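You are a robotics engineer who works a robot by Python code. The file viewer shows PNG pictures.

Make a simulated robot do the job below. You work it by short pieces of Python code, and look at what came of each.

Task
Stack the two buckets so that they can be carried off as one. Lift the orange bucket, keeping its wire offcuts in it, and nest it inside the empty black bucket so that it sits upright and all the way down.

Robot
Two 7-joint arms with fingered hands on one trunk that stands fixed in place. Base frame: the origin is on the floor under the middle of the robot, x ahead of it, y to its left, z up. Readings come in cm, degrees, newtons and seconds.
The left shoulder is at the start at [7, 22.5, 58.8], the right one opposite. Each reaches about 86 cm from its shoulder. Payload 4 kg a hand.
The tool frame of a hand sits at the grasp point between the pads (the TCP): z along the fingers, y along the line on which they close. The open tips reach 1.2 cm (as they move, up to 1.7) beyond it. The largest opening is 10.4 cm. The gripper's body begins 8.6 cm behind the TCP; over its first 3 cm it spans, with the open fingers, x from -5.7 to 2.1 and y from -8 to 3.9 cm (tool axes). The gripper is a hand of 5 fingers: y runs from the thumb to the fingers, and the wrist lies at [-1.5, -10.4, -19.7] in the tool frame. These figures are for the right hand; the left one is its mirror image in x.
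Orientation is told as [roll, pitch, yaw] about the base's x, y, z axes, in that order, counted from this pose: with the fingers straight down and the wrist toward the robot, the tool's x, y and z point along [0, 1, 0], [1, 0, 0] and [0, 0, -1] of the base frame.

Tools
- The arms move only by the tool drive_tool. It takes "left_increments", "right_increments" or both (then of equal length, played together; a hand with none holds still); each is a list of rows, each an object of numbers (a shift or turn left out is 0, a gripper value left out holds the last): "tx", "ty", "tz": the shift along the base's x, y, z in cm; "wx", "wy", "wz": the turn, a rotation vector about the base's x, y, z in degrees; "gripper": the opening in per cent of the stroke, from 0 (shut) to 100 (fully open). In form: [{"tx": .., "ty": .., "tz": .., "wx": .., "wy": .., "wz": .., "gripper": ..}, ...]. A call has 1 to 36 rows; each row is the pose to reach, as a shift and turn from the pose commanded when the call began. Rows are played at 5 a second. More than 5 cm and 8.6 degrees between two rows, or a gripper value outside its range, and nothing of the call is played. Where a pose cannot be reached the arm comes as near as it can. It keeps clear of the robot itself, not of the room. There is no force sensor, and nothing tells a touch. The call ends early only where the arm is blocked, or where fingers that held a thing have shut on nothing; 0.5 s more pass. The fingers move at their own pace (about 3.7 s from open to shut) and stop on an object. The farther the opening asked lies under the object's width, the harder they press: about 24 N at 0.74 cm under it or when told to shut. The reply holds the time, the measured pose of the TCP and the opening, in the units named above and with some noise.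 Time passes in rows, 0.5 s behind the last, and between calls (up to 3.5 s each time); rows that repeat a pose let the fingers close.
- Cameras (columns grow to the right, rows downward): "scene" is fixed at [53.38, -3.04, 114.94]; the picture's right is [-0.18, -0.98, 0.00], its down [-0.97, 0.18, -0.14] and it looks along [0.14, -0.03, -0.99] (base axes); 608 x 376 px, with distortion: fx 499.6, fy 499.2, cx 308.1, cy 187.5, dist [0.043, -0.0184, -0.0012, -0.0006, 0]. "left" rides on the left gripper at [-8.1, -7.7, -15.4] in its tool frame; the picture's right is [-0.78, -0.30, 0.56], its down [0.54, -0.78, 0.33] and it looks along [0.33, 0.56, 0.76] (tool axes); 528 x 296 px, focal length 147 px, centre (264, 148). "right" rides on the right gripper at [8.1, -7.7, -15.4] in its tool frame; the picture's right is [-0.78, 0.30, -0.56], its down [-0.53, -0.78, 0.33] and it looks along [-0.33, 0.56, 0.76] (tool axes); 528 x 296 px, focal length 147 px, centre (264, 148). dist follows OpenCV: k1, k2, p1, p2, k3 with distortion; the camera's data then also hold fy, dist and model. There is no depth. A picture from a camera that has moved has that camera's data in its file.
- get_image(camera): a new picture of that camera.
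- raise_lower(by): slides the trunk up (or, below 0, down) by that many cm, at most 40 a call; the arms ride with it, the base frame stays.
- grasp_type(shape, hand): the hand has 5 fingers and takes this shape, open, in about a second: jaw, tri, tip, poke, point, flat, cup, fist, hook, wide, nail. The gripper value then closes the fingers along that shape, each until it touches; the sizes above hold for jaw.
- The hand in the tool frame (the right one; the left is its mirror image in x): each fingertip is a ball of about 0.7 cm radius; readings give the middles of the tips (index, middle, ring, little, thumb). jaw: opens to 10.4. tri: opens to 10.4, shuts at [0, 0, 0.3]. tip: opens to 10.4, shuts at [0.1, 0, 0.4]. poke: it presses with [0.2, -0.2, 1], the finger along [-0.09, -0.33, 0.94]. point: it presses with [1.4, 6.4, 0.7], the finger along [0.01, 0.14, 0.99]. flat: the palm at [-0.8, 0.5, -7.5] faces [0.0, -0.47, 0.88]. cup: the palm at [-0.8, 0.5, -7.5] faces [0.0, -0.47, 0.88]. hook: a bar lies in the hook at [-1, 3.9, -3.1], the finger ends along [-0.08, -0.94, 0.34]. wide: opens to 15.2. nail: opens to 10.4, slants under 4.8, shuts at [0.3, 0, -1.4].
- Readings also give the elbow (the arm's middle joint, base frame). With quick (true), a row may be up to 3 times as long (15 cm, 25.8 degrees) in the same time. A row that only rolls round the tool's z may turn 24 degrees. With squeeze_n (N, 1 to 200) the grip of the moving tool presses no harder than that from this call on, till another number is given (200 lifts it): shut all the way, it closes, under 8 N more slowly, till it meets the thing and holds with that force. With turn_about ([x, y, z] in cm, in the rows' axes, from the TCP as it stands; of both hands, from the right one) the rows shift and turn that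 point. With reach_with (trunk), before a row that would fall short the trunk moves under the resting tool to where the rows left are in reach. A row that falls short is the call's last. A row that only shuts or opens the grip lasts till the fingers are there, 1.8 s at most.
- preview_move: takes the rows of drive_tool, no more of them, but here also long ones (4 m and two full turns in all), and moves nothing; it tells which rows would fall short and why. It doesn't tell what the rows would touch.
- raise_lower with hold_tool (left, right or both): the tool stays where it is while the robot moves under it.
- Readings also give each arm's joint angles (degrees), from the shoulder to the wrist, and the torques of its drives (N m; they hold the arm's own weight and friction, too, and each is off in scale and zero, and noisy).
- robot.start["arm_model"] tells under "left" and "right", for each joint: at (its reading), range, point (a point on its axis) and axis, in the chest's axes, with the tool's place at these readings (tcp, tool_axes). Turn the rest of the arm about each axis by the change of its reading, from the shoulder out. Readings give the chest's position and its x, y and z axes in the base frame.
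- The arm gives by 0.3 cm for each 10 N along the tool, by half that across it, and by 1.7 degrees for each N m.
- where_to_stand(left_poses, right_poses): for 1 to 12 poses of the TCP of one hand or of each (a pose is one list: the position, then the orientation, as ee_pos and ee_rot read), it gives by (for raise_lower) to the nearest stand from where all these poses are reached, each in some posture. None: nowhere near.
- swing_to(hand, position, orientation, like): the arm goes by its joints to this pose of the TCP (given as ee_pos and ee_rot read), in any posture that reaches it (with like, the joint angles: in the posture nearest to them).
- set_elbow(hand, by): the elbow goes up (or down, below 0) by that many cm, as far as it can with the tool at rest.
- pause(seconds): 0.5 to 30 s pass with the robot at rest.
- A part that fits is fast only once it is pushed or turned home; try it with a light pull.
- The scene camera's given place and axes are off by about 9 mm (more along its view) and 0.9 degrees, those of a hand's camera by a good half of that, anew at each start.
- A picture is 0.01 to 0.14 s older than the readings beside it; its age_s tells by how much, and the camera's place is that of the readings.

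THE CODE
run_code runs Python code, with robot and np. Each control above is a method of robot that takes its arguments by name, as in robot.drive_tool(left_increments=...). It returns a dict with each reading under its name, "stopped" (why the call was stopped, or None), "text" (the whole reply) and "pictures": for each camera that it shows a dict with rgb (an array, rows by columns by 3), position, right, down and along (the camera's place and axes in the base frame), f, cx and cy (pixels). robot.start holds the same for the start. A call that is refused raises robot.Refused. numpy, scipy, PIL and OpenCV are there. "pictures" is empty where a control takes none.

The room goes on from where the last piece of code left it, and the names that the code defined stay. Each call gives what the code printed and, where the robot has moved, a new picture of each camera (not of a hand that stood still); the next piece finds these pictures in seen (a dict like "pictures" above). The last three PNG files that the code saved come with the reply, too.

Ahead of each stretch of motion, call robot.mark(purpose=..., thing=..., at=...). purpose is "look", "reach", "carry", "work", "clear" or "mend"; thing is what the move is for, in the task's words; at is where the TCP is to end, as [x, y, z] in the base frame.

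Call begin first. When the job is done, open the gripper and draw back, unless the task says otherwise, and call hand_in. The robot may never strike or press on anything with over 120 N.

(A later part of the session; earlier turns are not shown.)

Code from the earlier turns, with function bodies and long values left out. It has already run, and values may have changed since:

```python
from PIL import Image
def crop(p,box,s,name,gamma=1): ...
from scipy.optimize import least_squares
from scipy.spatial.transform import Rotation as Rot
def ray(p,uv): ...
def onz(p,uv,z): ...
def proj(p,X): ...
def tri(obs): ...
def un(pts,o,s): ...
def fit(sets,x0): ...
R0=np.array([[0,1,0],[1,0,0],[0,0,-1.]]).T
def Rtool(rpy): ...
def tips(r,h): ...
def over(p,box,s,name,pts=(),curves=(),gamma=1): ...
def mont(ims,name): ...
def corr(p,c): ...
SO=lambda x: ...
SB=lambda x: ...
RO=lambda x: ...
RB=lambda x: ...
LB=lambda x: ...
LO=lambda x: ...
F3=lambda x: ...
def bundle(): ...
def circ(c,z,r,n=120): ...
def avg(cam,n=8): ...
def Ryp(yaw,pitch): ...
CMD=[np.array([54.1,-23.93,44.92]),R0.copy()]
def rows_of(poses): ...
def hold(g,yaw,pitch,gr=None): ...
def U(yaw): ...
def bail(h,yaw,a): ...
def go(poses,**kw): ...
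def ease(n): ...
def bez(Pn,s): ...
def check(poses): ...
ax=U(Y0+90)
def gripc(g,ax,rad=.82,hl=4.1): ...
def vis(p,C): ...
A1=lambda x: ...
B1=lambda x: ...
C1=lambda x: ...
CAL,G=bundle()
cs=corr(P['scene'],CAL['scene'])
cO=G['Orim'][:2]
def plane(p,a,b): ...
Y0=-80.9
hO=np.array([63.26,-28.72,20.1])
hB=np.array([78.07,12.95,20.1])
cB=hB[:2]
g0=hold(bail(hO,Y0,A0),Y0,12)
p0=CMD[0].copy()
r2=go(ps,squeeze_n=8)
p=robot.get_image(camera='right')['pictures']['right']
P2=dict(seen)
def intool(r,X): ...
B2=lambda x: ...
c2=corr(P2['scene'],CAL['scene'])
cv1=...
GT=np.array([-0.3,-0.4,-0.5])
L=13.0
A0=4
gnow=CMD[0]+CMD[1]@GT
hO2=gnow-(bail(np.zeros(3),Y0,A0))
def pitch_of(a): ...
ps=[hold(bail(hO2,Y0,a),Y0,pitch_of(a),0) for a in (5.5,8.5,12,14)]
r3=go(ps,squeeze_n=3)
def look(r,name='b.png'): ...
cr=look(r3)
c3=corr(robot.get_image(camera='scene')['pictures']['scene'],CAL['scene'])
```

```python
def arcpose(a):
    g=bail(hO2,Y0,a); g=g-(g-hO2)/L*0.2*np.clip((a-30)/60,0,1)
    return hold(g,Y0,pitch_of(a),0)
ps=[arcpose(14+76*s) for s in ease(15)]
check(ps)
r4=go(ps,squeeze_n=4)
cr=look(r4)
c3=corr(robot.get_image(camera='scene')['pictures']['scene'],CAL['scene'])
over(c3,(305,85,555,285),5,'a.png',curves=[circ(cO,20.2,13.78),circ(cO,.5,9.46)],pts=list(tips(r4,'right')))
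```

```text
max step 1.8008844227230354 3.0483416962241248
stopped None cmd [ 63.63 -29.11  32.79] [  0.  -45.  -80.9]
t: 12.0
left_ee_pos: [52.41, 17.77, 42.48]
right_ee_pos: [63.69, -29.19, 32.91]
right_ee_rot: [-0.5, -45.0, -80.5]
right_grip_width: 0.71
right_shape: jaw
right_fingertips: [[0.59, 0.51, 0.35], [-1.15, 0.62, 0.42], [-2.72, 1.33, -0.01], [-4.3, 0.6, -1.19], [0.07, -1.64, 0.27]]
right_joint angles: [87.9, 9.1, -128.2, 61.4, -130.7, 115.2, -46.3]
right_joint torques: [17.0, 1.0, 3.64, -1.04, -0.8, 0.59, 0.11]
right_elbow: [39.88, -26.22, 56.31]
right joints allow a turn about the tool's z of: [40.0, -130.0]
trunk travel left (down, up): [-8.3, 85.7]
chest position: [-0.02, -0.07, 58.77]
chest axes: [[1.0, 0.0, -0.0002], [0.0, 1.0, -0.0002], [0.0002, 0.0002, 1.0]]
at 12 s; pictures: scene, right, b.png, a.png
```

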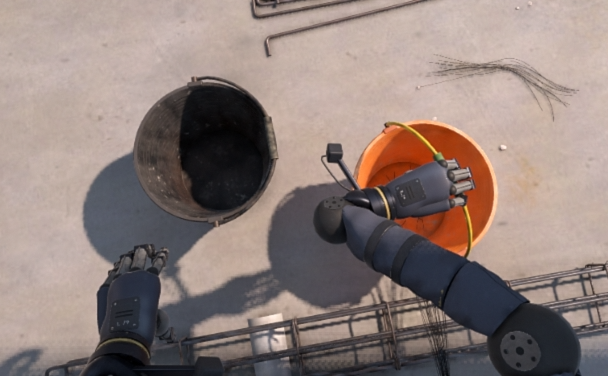

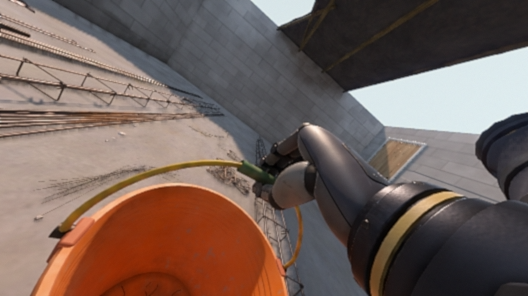

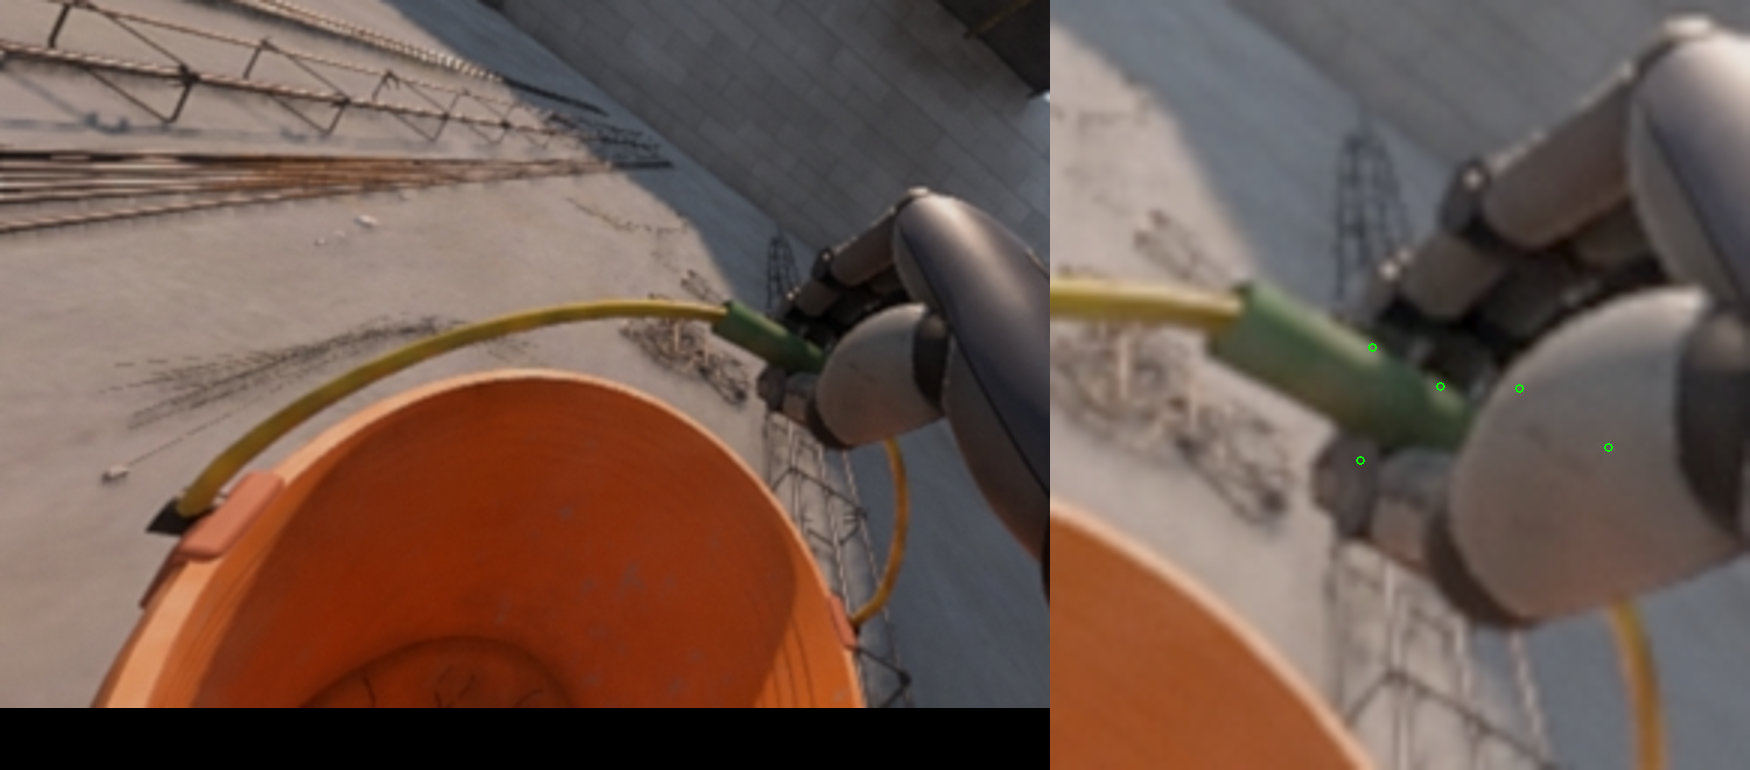

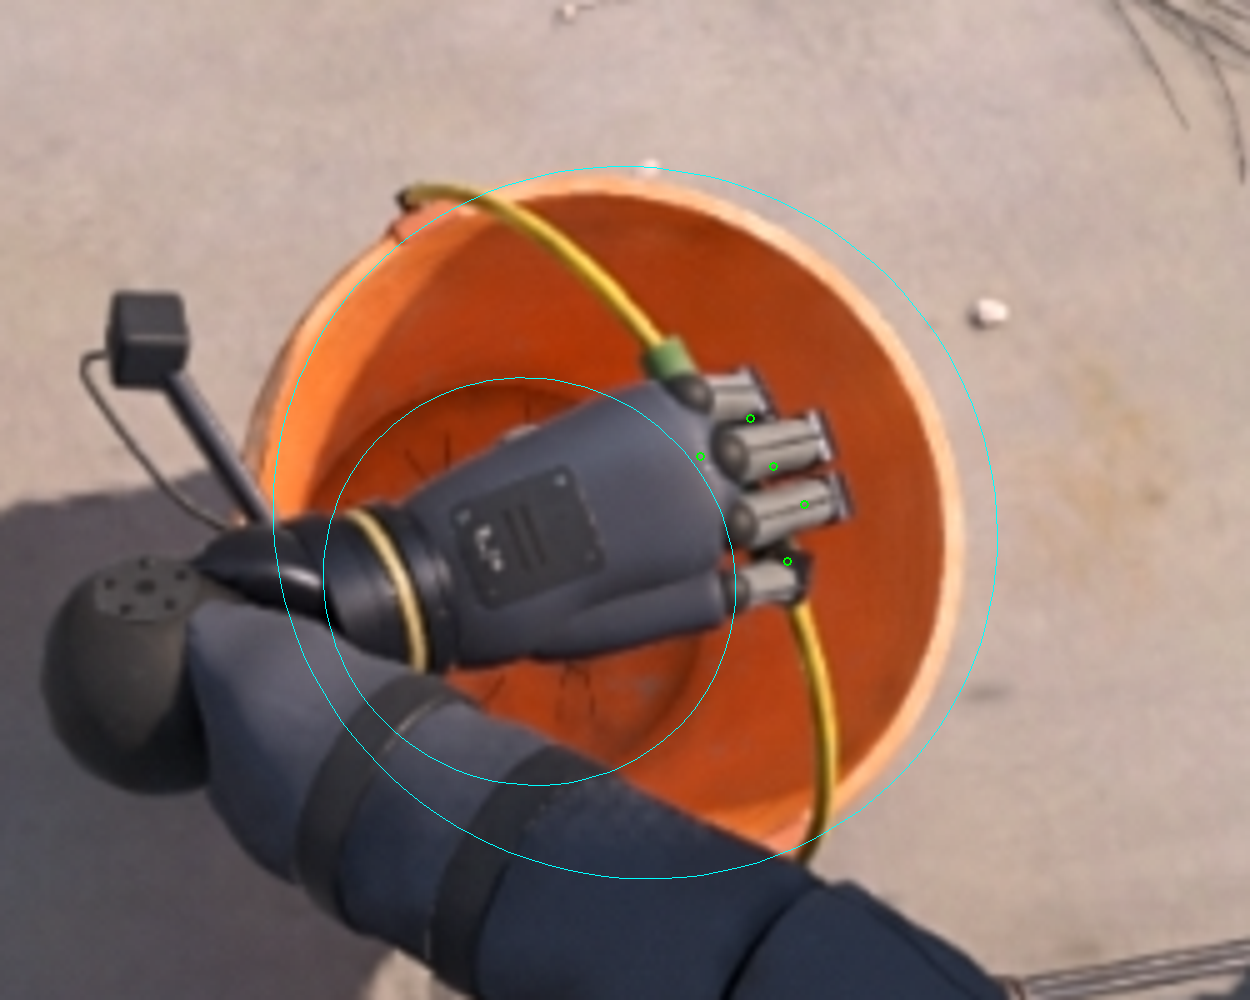

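```python
gs=CMD[0]+CMD[1]@GT
robot.mark(purpose='carry',thing='orange bucket, into the black bucket',at=[78.3,13.6,36.0])
ps=[hold(gs,Y0,45,0)]*2+[hold(gs+np.array([0,.5*s*s,5*s]),Y0+5*s*s,45-2*s,0) for s in ease(6)]
print(robot.preview_move(right_increments=rows_of(ps))['text'])
check(ps)
r5=go(ps,squeeze_n=200)
cr=look(r5)
c3=corr(robot.get_image(camera='scene')['pictures']['scene'],CAL['scene'])
over(c3,(305,85,555,285),5,'a.png',pts=list(tips(r5,'right')))
cl=corr(robot.get_image(camera='left')['pictures']['left'],CAL['left'])
over(cl,(228,0,528,200),4,'c.png')
```

```text
every row is in reach
right fingertips at the last pose, as now bent (base frame): [[64.4, -29.1, 37.9], [62.8, -29.7, 38.0], [61.3, -30.3, 38.7], [59.4, -29.4, 39.1], [63.5, -27.7, 36.5]]
max step 1.2558884517452233 1.6405458713931522
stopped None cmd [ 63.67 -28.57  37.77] [ -0.  -43.  -75.9]
t: 13.9
left_ee_pos: [52.42, 17.77, 42.47]
right_ee_pos: [63.6, -28.59, 37.79]
right_ee_rot: [-0.5, -43.0, -75.7]
right_grip_width: 0.36
right_shape: jaw
right_fingertips: [[0.82, 0.21, 0.16], [-1.04, 0.4, 0.24], [-2.71, 1.16, -0.02], [-4.23, 0.32, -1.22], [0.02, -0.85, 0.09]]
right_joint angles: [96.8, 12.8, -128.8, 73.0, -128.6, 114.7, -47.0]
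right_joint torques: [18.87, 0.51, 4.46, -1.91, -1.36, 1.04, 0.12]
right_elbow: [39.44, -28.29, 61.19]
right joints allow a turn about the tool's z of: [60.0, -120.0]
trunk travel left (down, up): [-8.3, 85.7]
chest position: [0.09, -0.03, 58.74]
chest axes: [[1.0, 0.0, -0.0006], [0.0, 1.0, 0.0001], [0.0006, -0.0001, 1.0]]
at 14 s; pictures: scene, right, b.png, a.png, c.png
```

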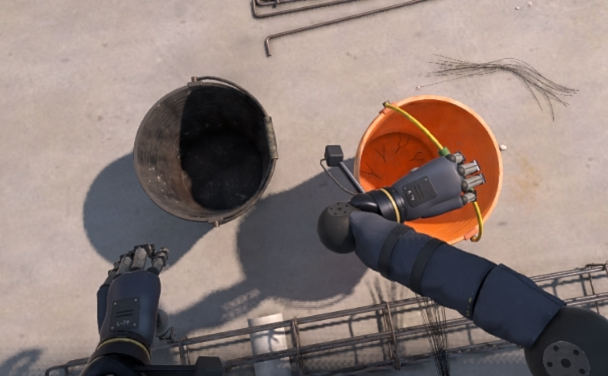

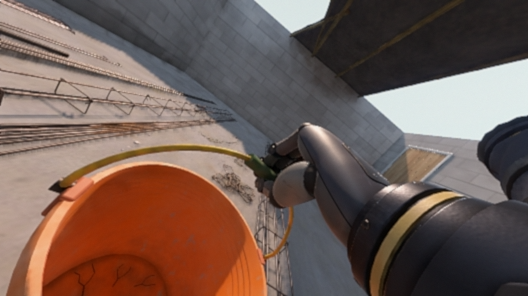

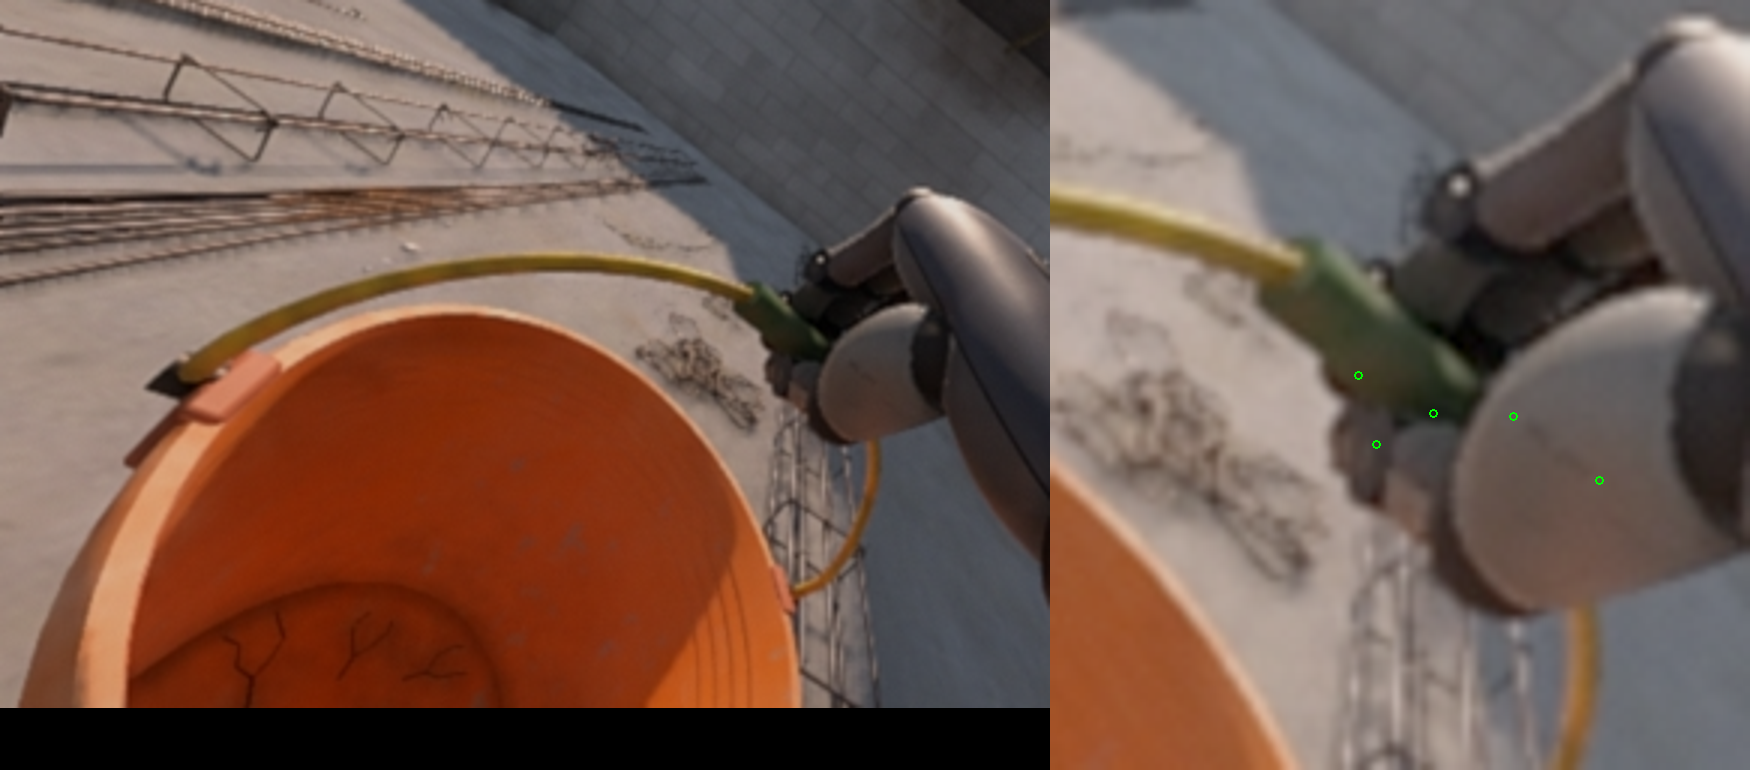

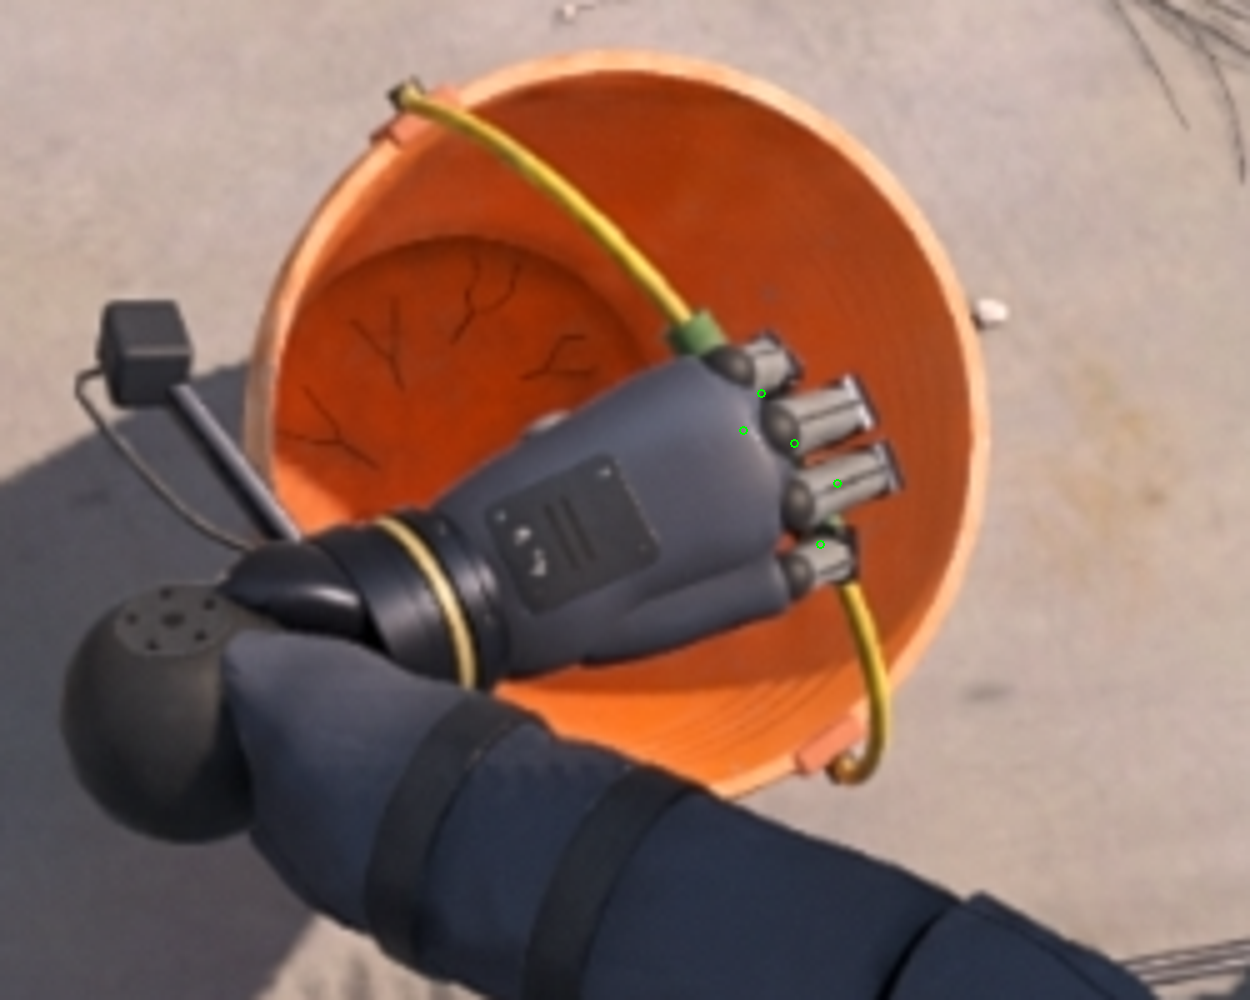

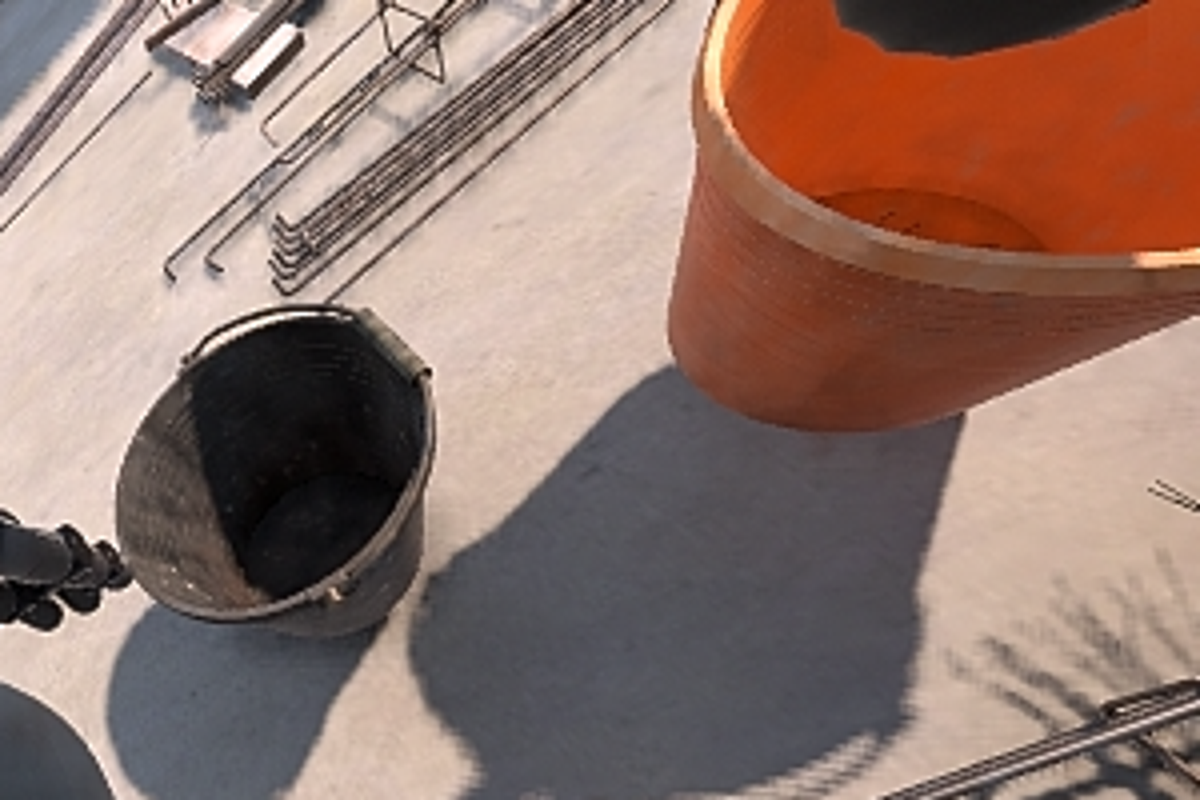

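```python
def fitpose(circs,pts,x0):
    def RR(x): return Rot.from_rotvec([x[3],x[4],0],degrees=True).as_matrix()@Rot.from_euler('z',x[5],degrees=True).as_matrix()
    def res(x):
        R=RR(x);n=R[:,2];r=[]
        for p,uv,rad,dz in circs:
            c=x[:3]+dz*n;d=ray(p,uv);t=((c-p['position'])@n)/(d@n)
            r+=list(np.linalg.norm(p['position']+d*t[:,None]-c,axis=1)-rad)
        for p,uv,loc in pts:
            X=x[:3]+R@np.array(loc);d=ray(p,uv)[0];v=X-p['position'];r+=list(v-(v@d)*d)
        return r
    s=least_squares(res,x0,loss='soft_l1',f_scale=.2);R=RR(s.x)
    print('rim centre',s.x[:3],'tilt',s.x[3:5],'pin yaw',round(s.x[5],1),'bottom',s.x[:3]-20.2*R[:,2],'rms',np.sqrt(np.mean(s.fun**2)).round(2),np.abs(s.fun).max().round(2))
    return s.x[:3],R
A5=lambda x:un(x,(305,85),5);R5=lambda x:un(x,(0,60),3);L5=lambda x:un(x,(228,0),4)
bc,bR=fitpose([(c3,A5([(620,50),(760,85),(880,170),(960,290),(990,420),(970,560),(910,675),(760,790),(500,75),(330,195)]),13.75,0),
 (c3,A5([(330,275),(440,235),(550,258),(630,330)]),9.46,-19.7),
 (cr,R5([(128,680),(150,540),(205,445),(320,350),(450,314),(580,345),(690,430),(755,520)]),13.05,0),
 (cr,R5([(150,660),(260,600),(350,583),(450,610),(497,680)]),9.46,-19.7),
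 (cl,L5([(720,70),(735,135),(790,188),(900,235),(1050,253)]),13.05,0),
 (cl,L5([(820,199),(900,188),(990,208),(1040,243)]),9.46,-19.7)],
 [(c3,A5((405,95)),(14.55,0,-.1)),(c3,A5((845,768)),(-14.55,0,-.1)),(cr,R5((178,378)),(14.55,0,-.1))],[65,-27,25,0,0,15])
print('axis in tool',bR[:,0]@CMD[1])
E,e=tri([(c3,A5((690,322))),(cr,un((1290-1050,265),(215,120),7))]);print(E,e)
gc=E-4.1*bR[:,0];print('grip centre',gc,'tool',(gc-CMD[0])@CMD[1],'in bucket',(gc-bc)@bR)
```

```text
rim centre [ 65.62 -27.51  25.81] tilt [ 5.98 -9.21] pin yaw 24.9 bottom [ 68.85 -25.42   5.98] rms 0.17 0.84
axis in tool [ 0.97 -0.   -0.26]
[ 66.86 -26.45  39.38] [array([ 0. , -0.4]), array([0.3, 0.4])]
grip centre [ 63.21 -28.14  38.6 ] tool [-0.35  0.18 -0.97] in bucket [ 0.    0.8  13.01]
at 14 s; pictures: none, as the robot has not moved
```

```python
GT=np.array([-0.35,0.18,-0.97]);Q=Rot.from_euler('y',-15,degrees=True).as_matrix()
def hold2(g,yaw,pitch,gr=None):
    R=Ryp(yaw,pitch)@Q; return (np.array(g,float)-R@GT,R,gr)
gs=CMD[0]+CMD[1]@GT
YF=52
gE=np.array([78.07,12.95,58.5])
e0=Rot.from_matrix(CMD[1]@Q.T@R0.T).as_euler('xyz',degrees=True);print(e0)
D=Rot.from_matrix(CMD[1].T@Ryp(-65,43)@Q).as_rotvec()
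ps=[];gl=[]
for s in ease(30):
    g=bez([gs,gs+[0,0,19],[73,-19,59],gE],s);k=max(0,1-s/0.4)
    R=Ryp(-65+(YF+65)*s,43+2*s)@Q@Rot.from_rotvec(-D*k).as_matrix()
    ps.append((g-R@GT,R,0));gl.append(g)
check(ps)
for g in gl[10::2]: print(g,'bottom z',round(g[2]-33.2,1),'d black',np.linalg.norm(g[:2]-cB).round(1),'d left',np.linalg.norm(g[:2]-[59.5,16.5]).round(1))
pv=robot.preview_move(right_increments=rows_of(ps)+rows_of([hold2(gE-[0,0,d],YF,45) for d in (8,16,23.5)]))['text'];print(pv)
```

```text
[ 15.  -43.  -75.9]
max step 3.0919518709873035 6.134298470904645
[ 65.41 -25.37  51.27] bottom z 18.1 d black 40.4 d left 42.3
[ 66.91 -22.99  53.87] bottom z 20.7 d black 37.6 d left 40.2
[ 68.74 -19.58  55.86] bottom z 22.7 d black 33.8 d left 37.2
[ 70.73 -15.13  57.23] bottom z 24.0 d black 29.0 d left 33.6
[72.69 -9.82 58.03] bottom z 24.8 d black 23.4 d left 29.4
[74.46 -4.02 58.43] bottom z 25.2 d black 17.3 d left 25.4
[75.91  1.74 58.57] bottom z 25.4 d black 11.4 d left 22.1
[76.99  6.83 58.57] bottom z 25.4 d black 6.2 d left 20.0
[77.69 10.65 58.53] bottom z 25.3 d black 2.3 d left 19.1
[78.03 12.69 58.5 ] bottom z 25.3 d black 0.3 d left 18.9
every row is in reach
right fingertips at the last pose, as now bent (base frame): [[78.1, 14.1, 34.1], [79.4, 13.0, 34.5], [80.6, 12.0, 35.5], [80.5, 10.0, 36.0], [78.1, 12.9, 33.5]]
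at 14 s; pictures: scene
```

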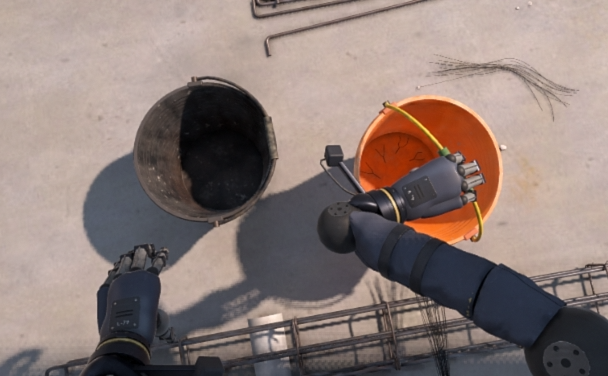

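```python
r6=go(ps)
def three(r):
    global cr,c3,cl
    cr=look(r)
    c3=corr(robot.get_image(camera='scene')['pictures']['scene'],CAL['scene'])
    over(c3,(50,0,320,250),5,'a.png')
    cl=corr(robot.get_image(camera='left')['pictures']['left'],CAL['left'])
    over(cl,(180,0,400,180),6,'c.png')
three(r6)
```

```text
stopped None cmd [78.37 13.48 57.65] [-15. -45.  52.]
t: 20.2
left_ee_pos: [52.42, 17.78, 42.45]
right_ee_pos: [78.47, 13.38, 57.67]
right_ee_rot: [-14.7, -45.0, 51.9]
right_grip_width: 0.19
right_shape: jaw
right_fingertips: [[0.47, 0.14, 0.19], [-0.99, 0.24, 0.13], [-2.68, 0.71, -0.25], [-4.18, 0.3, -1.28], [0.0, -0.97, 0.19]]
right_joint angles: [103.9, 1.6, -109.5, 49.8, -135.7, 5.1, -121.4]
right_joint torques: [20.66, 2.94, 7.08, -2.26, -0.25, -0.68, 0.01]
right_elbow: [39.34, -21.17, 65.87]
right joints allow a turn about the tool's z of: [80.0, -30.0]
trunk travel left (down, up): [-8.3, 85.7]
chest position: [0.09, -0.02, 58.69]
chest axes: [[1.0, 0.0, -0.0007], [0.0, 1.0, -0.0002], [0.0007, 0.0002, 1.0]]
at 20 s; pictures: scene, right, b.png, a.png, c.png
```

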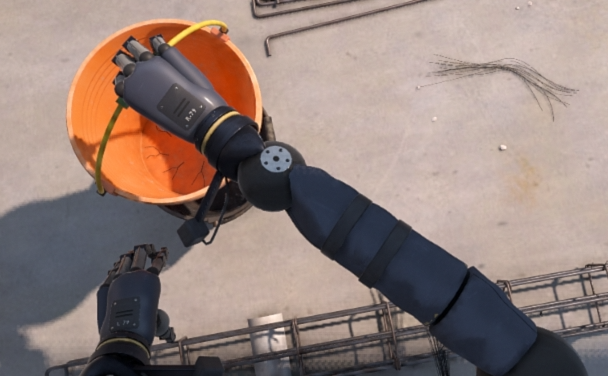

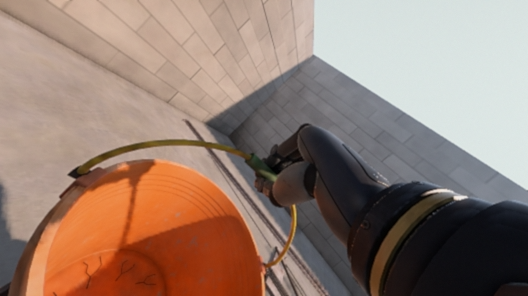

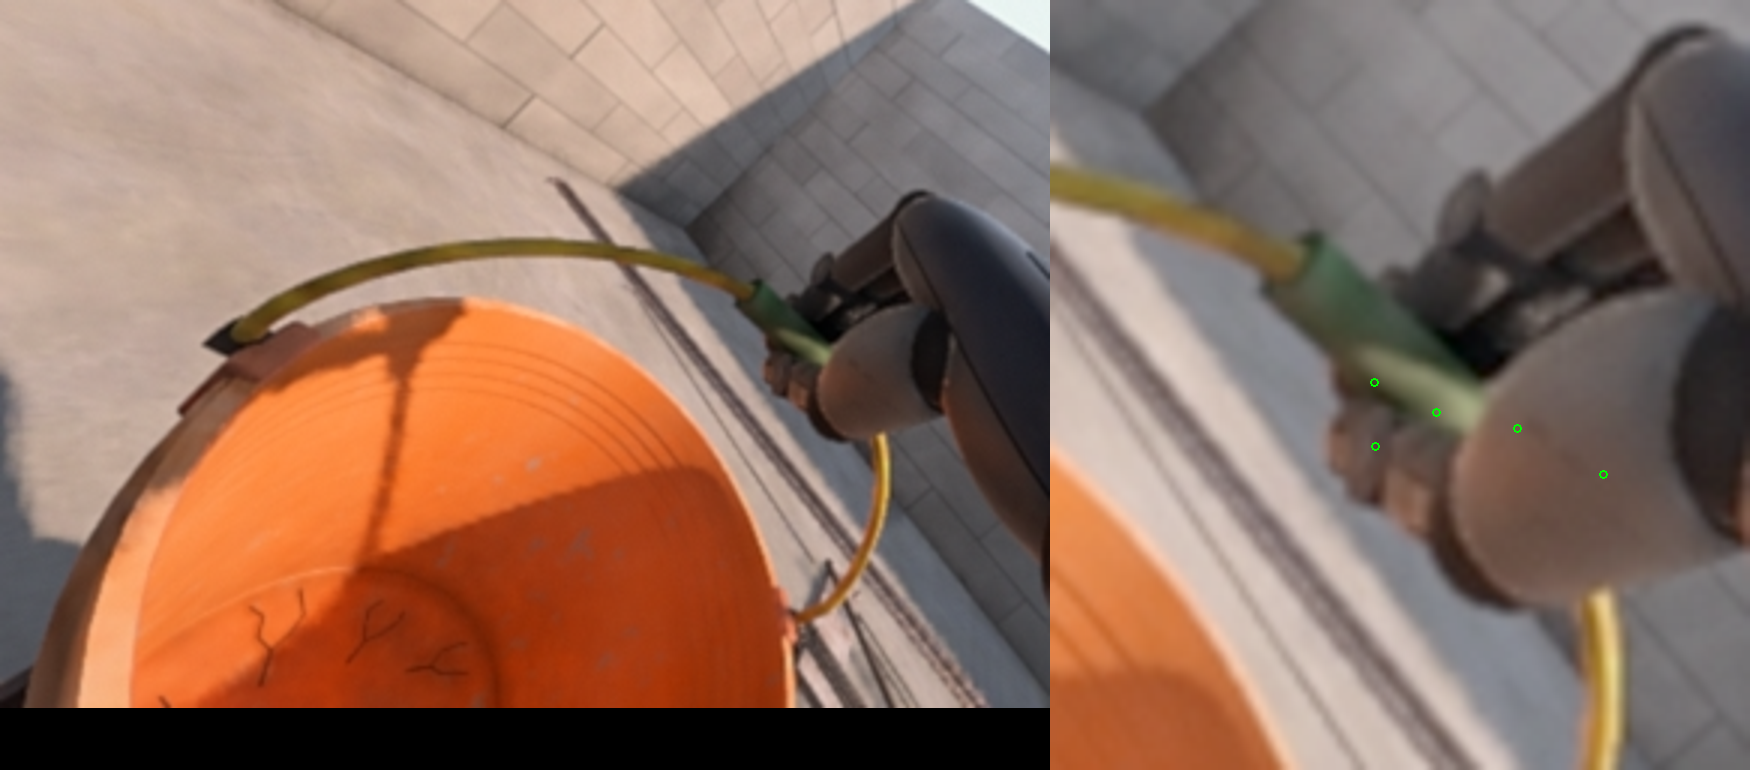

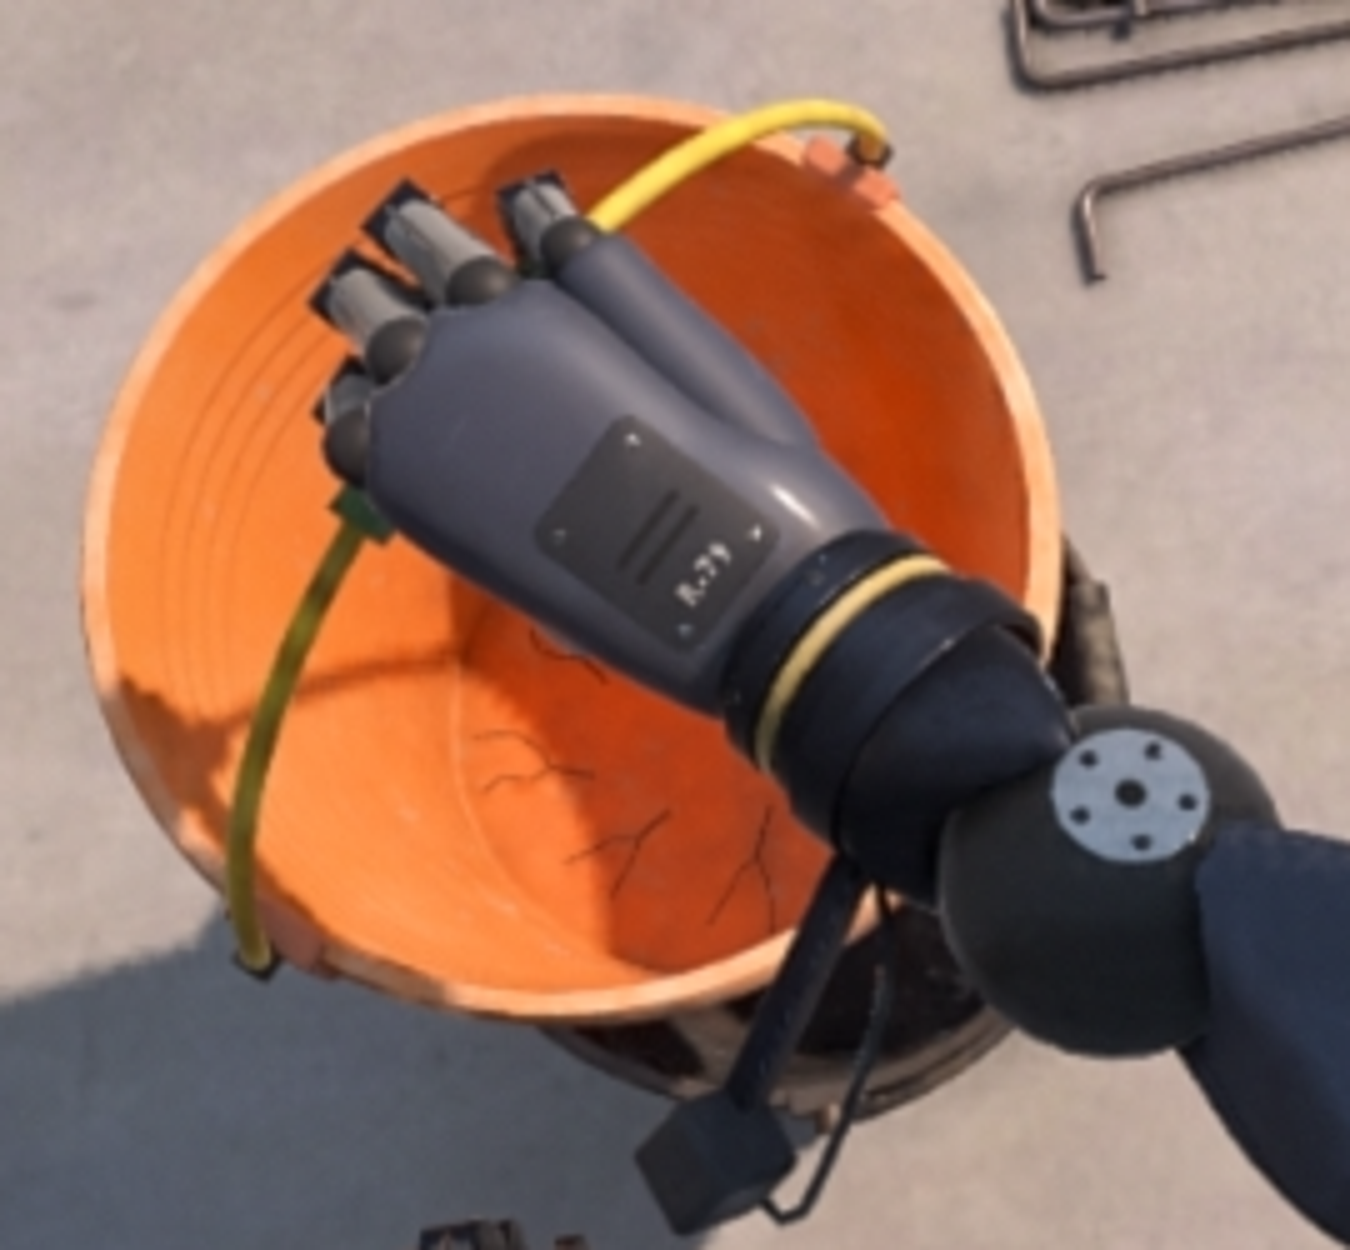

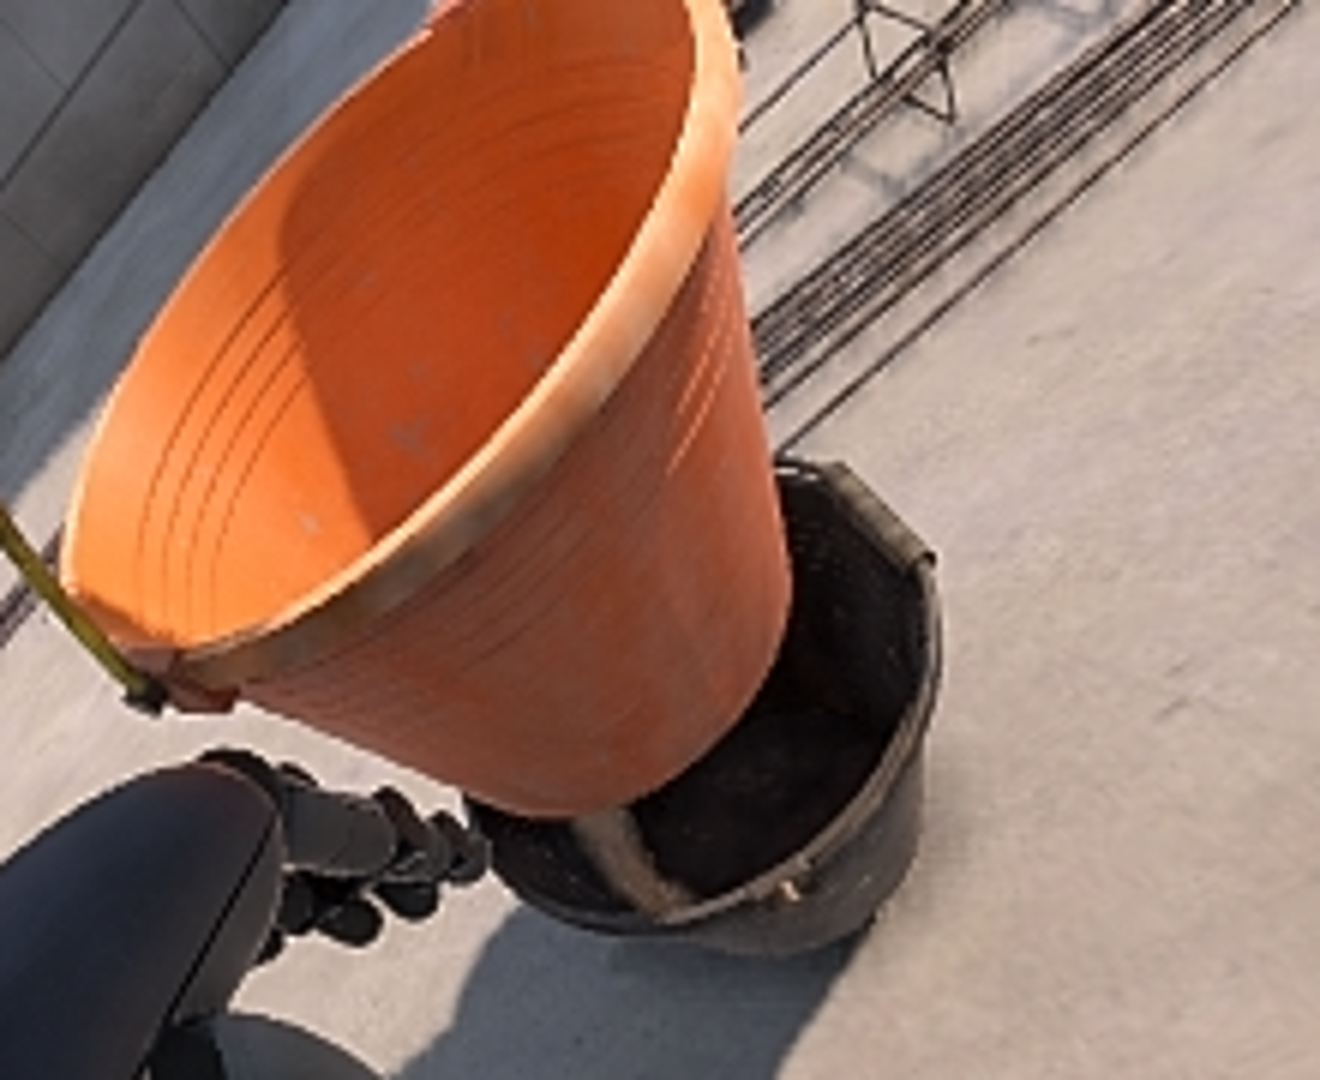

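```python
A6=lambda x:un(x,(50,0),5);L6=lambda x:un(x,(180,0),6)
bc,bR=fitpose([(c3,A6([(107,580),(130,430),(215,275),(360,162),(560,113),(680,123),(920,255),(1000,390),(1030,530),(135,720),(420,968),(580,994),(720,965)]),13.05,0),
 (c3,A6([(455,720),(470,830),(540,930),(620,972)]),9.46,-19.7),
 (cr,R5([(132,680),(150,570),(205,440),(330,340),(460,306),(580,335),(690,425),(755,540)]),13.05,0),
 (cr,R5([(170,635),(260,590),(350,567),(450,598),(500,680)]),9.46,-19.7),
 (cl,L6([(695,50),(660,185),(560,345),(420,505),(290,608),(200,648)]),13.05,0),
 (cl,L6([(785,630),(740,720),(650,792),(550,817)]),9.75,-20.2)],
 [(c3,A6((257,960)),(14.55,0,-.1)),(c3,A6((870,150)),(-14.55,0,-.1)),(cr,R5((235,337)),(14.55,0,-.1)),(cl,L6((145,695)),(14.55,0,-.1))],[78,13,45,0,0,142])
E,e=tri([(c3,A6((357,523))),(cr,un((1290-1050,262),(215,120),7))]);print(E,e)
gc=E-4.1*bR[:,0];print('grip centre',gc,'tool',(gc-CMD[0])@CMD[1],'in bucket',(gc-bc)@bR)
d=np.abs(seen['left']['rgb'].astype(int)-cl['rgb']).sum(2);print('motion px',(d>90).sum())
cl2=robot.get_image(camera='left');print(cl2['text'][:60]);cl2=cl2['pictures']['left']
print((np.abs(cl2['rgb'].astype(int)-cl['rgb']).sum(2)>90).sum())
```

```text
rim centre [78.49 13.61 45.45] tilt [1.38 0.71] pin yaw 136.3 bottom [78.24 14.09 25.25] rms 0.15 0.44
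[75.02 15.41 58.41] [array([-0.8,  0.3]), array([0.4, 0.7])]
grip centre [77.98 12.57 58.31] tool [-0.54 -0.21 -1.03] in bucket [-0.02  0.99 12.87]
motion px 0
taken
39019
at 20 s; pictures: none, as the robot has not moved
```

```python
cl3=robot.get_image(camera='left')['pictures']['left']
mont([Image.fromarray(x['rgb']) for x in (cl,cl2,cl3)],'a.png')
print([x['rgb'].mean() for x in (cl,cl2,cl3)])
```

```text
[np.float64(120.61440417690417), np.float64(141.385310025935), np.float64(117.14672911547912)]
at 20 s; pictures: a.png
```

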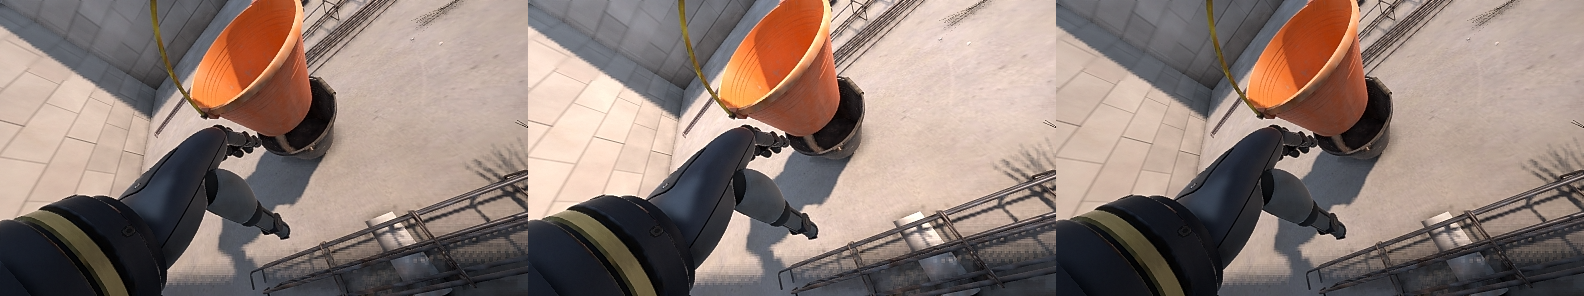

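```python
p0=CMD[0].copy();Rn=CMD[1].copy()
ps=[(p0+np.array([-.35,-.5,0])*min(1,s*2.5)+np.array([0,0,-18.7*s]),Rn,0) for s in ease(15)]
check(ps)
r7=go(ps)
def three(r):
    global cr,c3,cl
    cr=look(r)
    c3=corr(robot.get_image(camera='scene')['pictures']['scene'],CAL['scene'])
    over(c3,(100,45,310,245),6,'a.png',curves=[circ(cB,19.95,13.8)],gamma=.8)
    cl=corr(robot.get_image(camera='left')['pictures']['left'],CAL['left'])
    over(cl,(220,35,360,170),9,'c.png',curves=[circ(cB,19.95,13.8)],gamma=.8)
three(r7)
```

```text
max step 1.95468226310512 0.0
stopped None cmd [78.02 12.98 38.95] [-15. -45.  52.]
t: 23.7
left_ee_pos: [52.42, 17.78, 42.46]
right_ee_pos: [77.97, 13.02, 38.96]
right_ee_rot: [-15.0, -45.0, 51.8]
right_grip_width: 0.12
right_shape: jaw
right_fingertips: [[0.47, 0.14, 0.19], [-0.99, 0.08, 0.31], [-2.73, 0.77, -0.14], [-4.25, 0.15, -1.25], [0.0, -0.97, 0.19]]
right_joint angles: [70.5, 1.1, -75.4, 45.8, -158.0, 4.2, -145.9]
right_joint torques: [20.27, -1.73, 6.23, 4.45, 0.12, -1.34, 0.13]
right_elbow: [38.34, -21.45, 48.17]
right joints allow a turn about the tool's z of: [10.0, -40.0]
trunk travel left (down, up): [-8.3, 85.7]
chest position: [0.09, -0.02, 58.76]
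chest axes: [[1.0, 0.0, -0.0007], [0.0, 1.0, -0.0002], [0.0007, 0.0002, 1.0]]
at 24 s; pictures: scene, right, b.png, a.png, c.png
```

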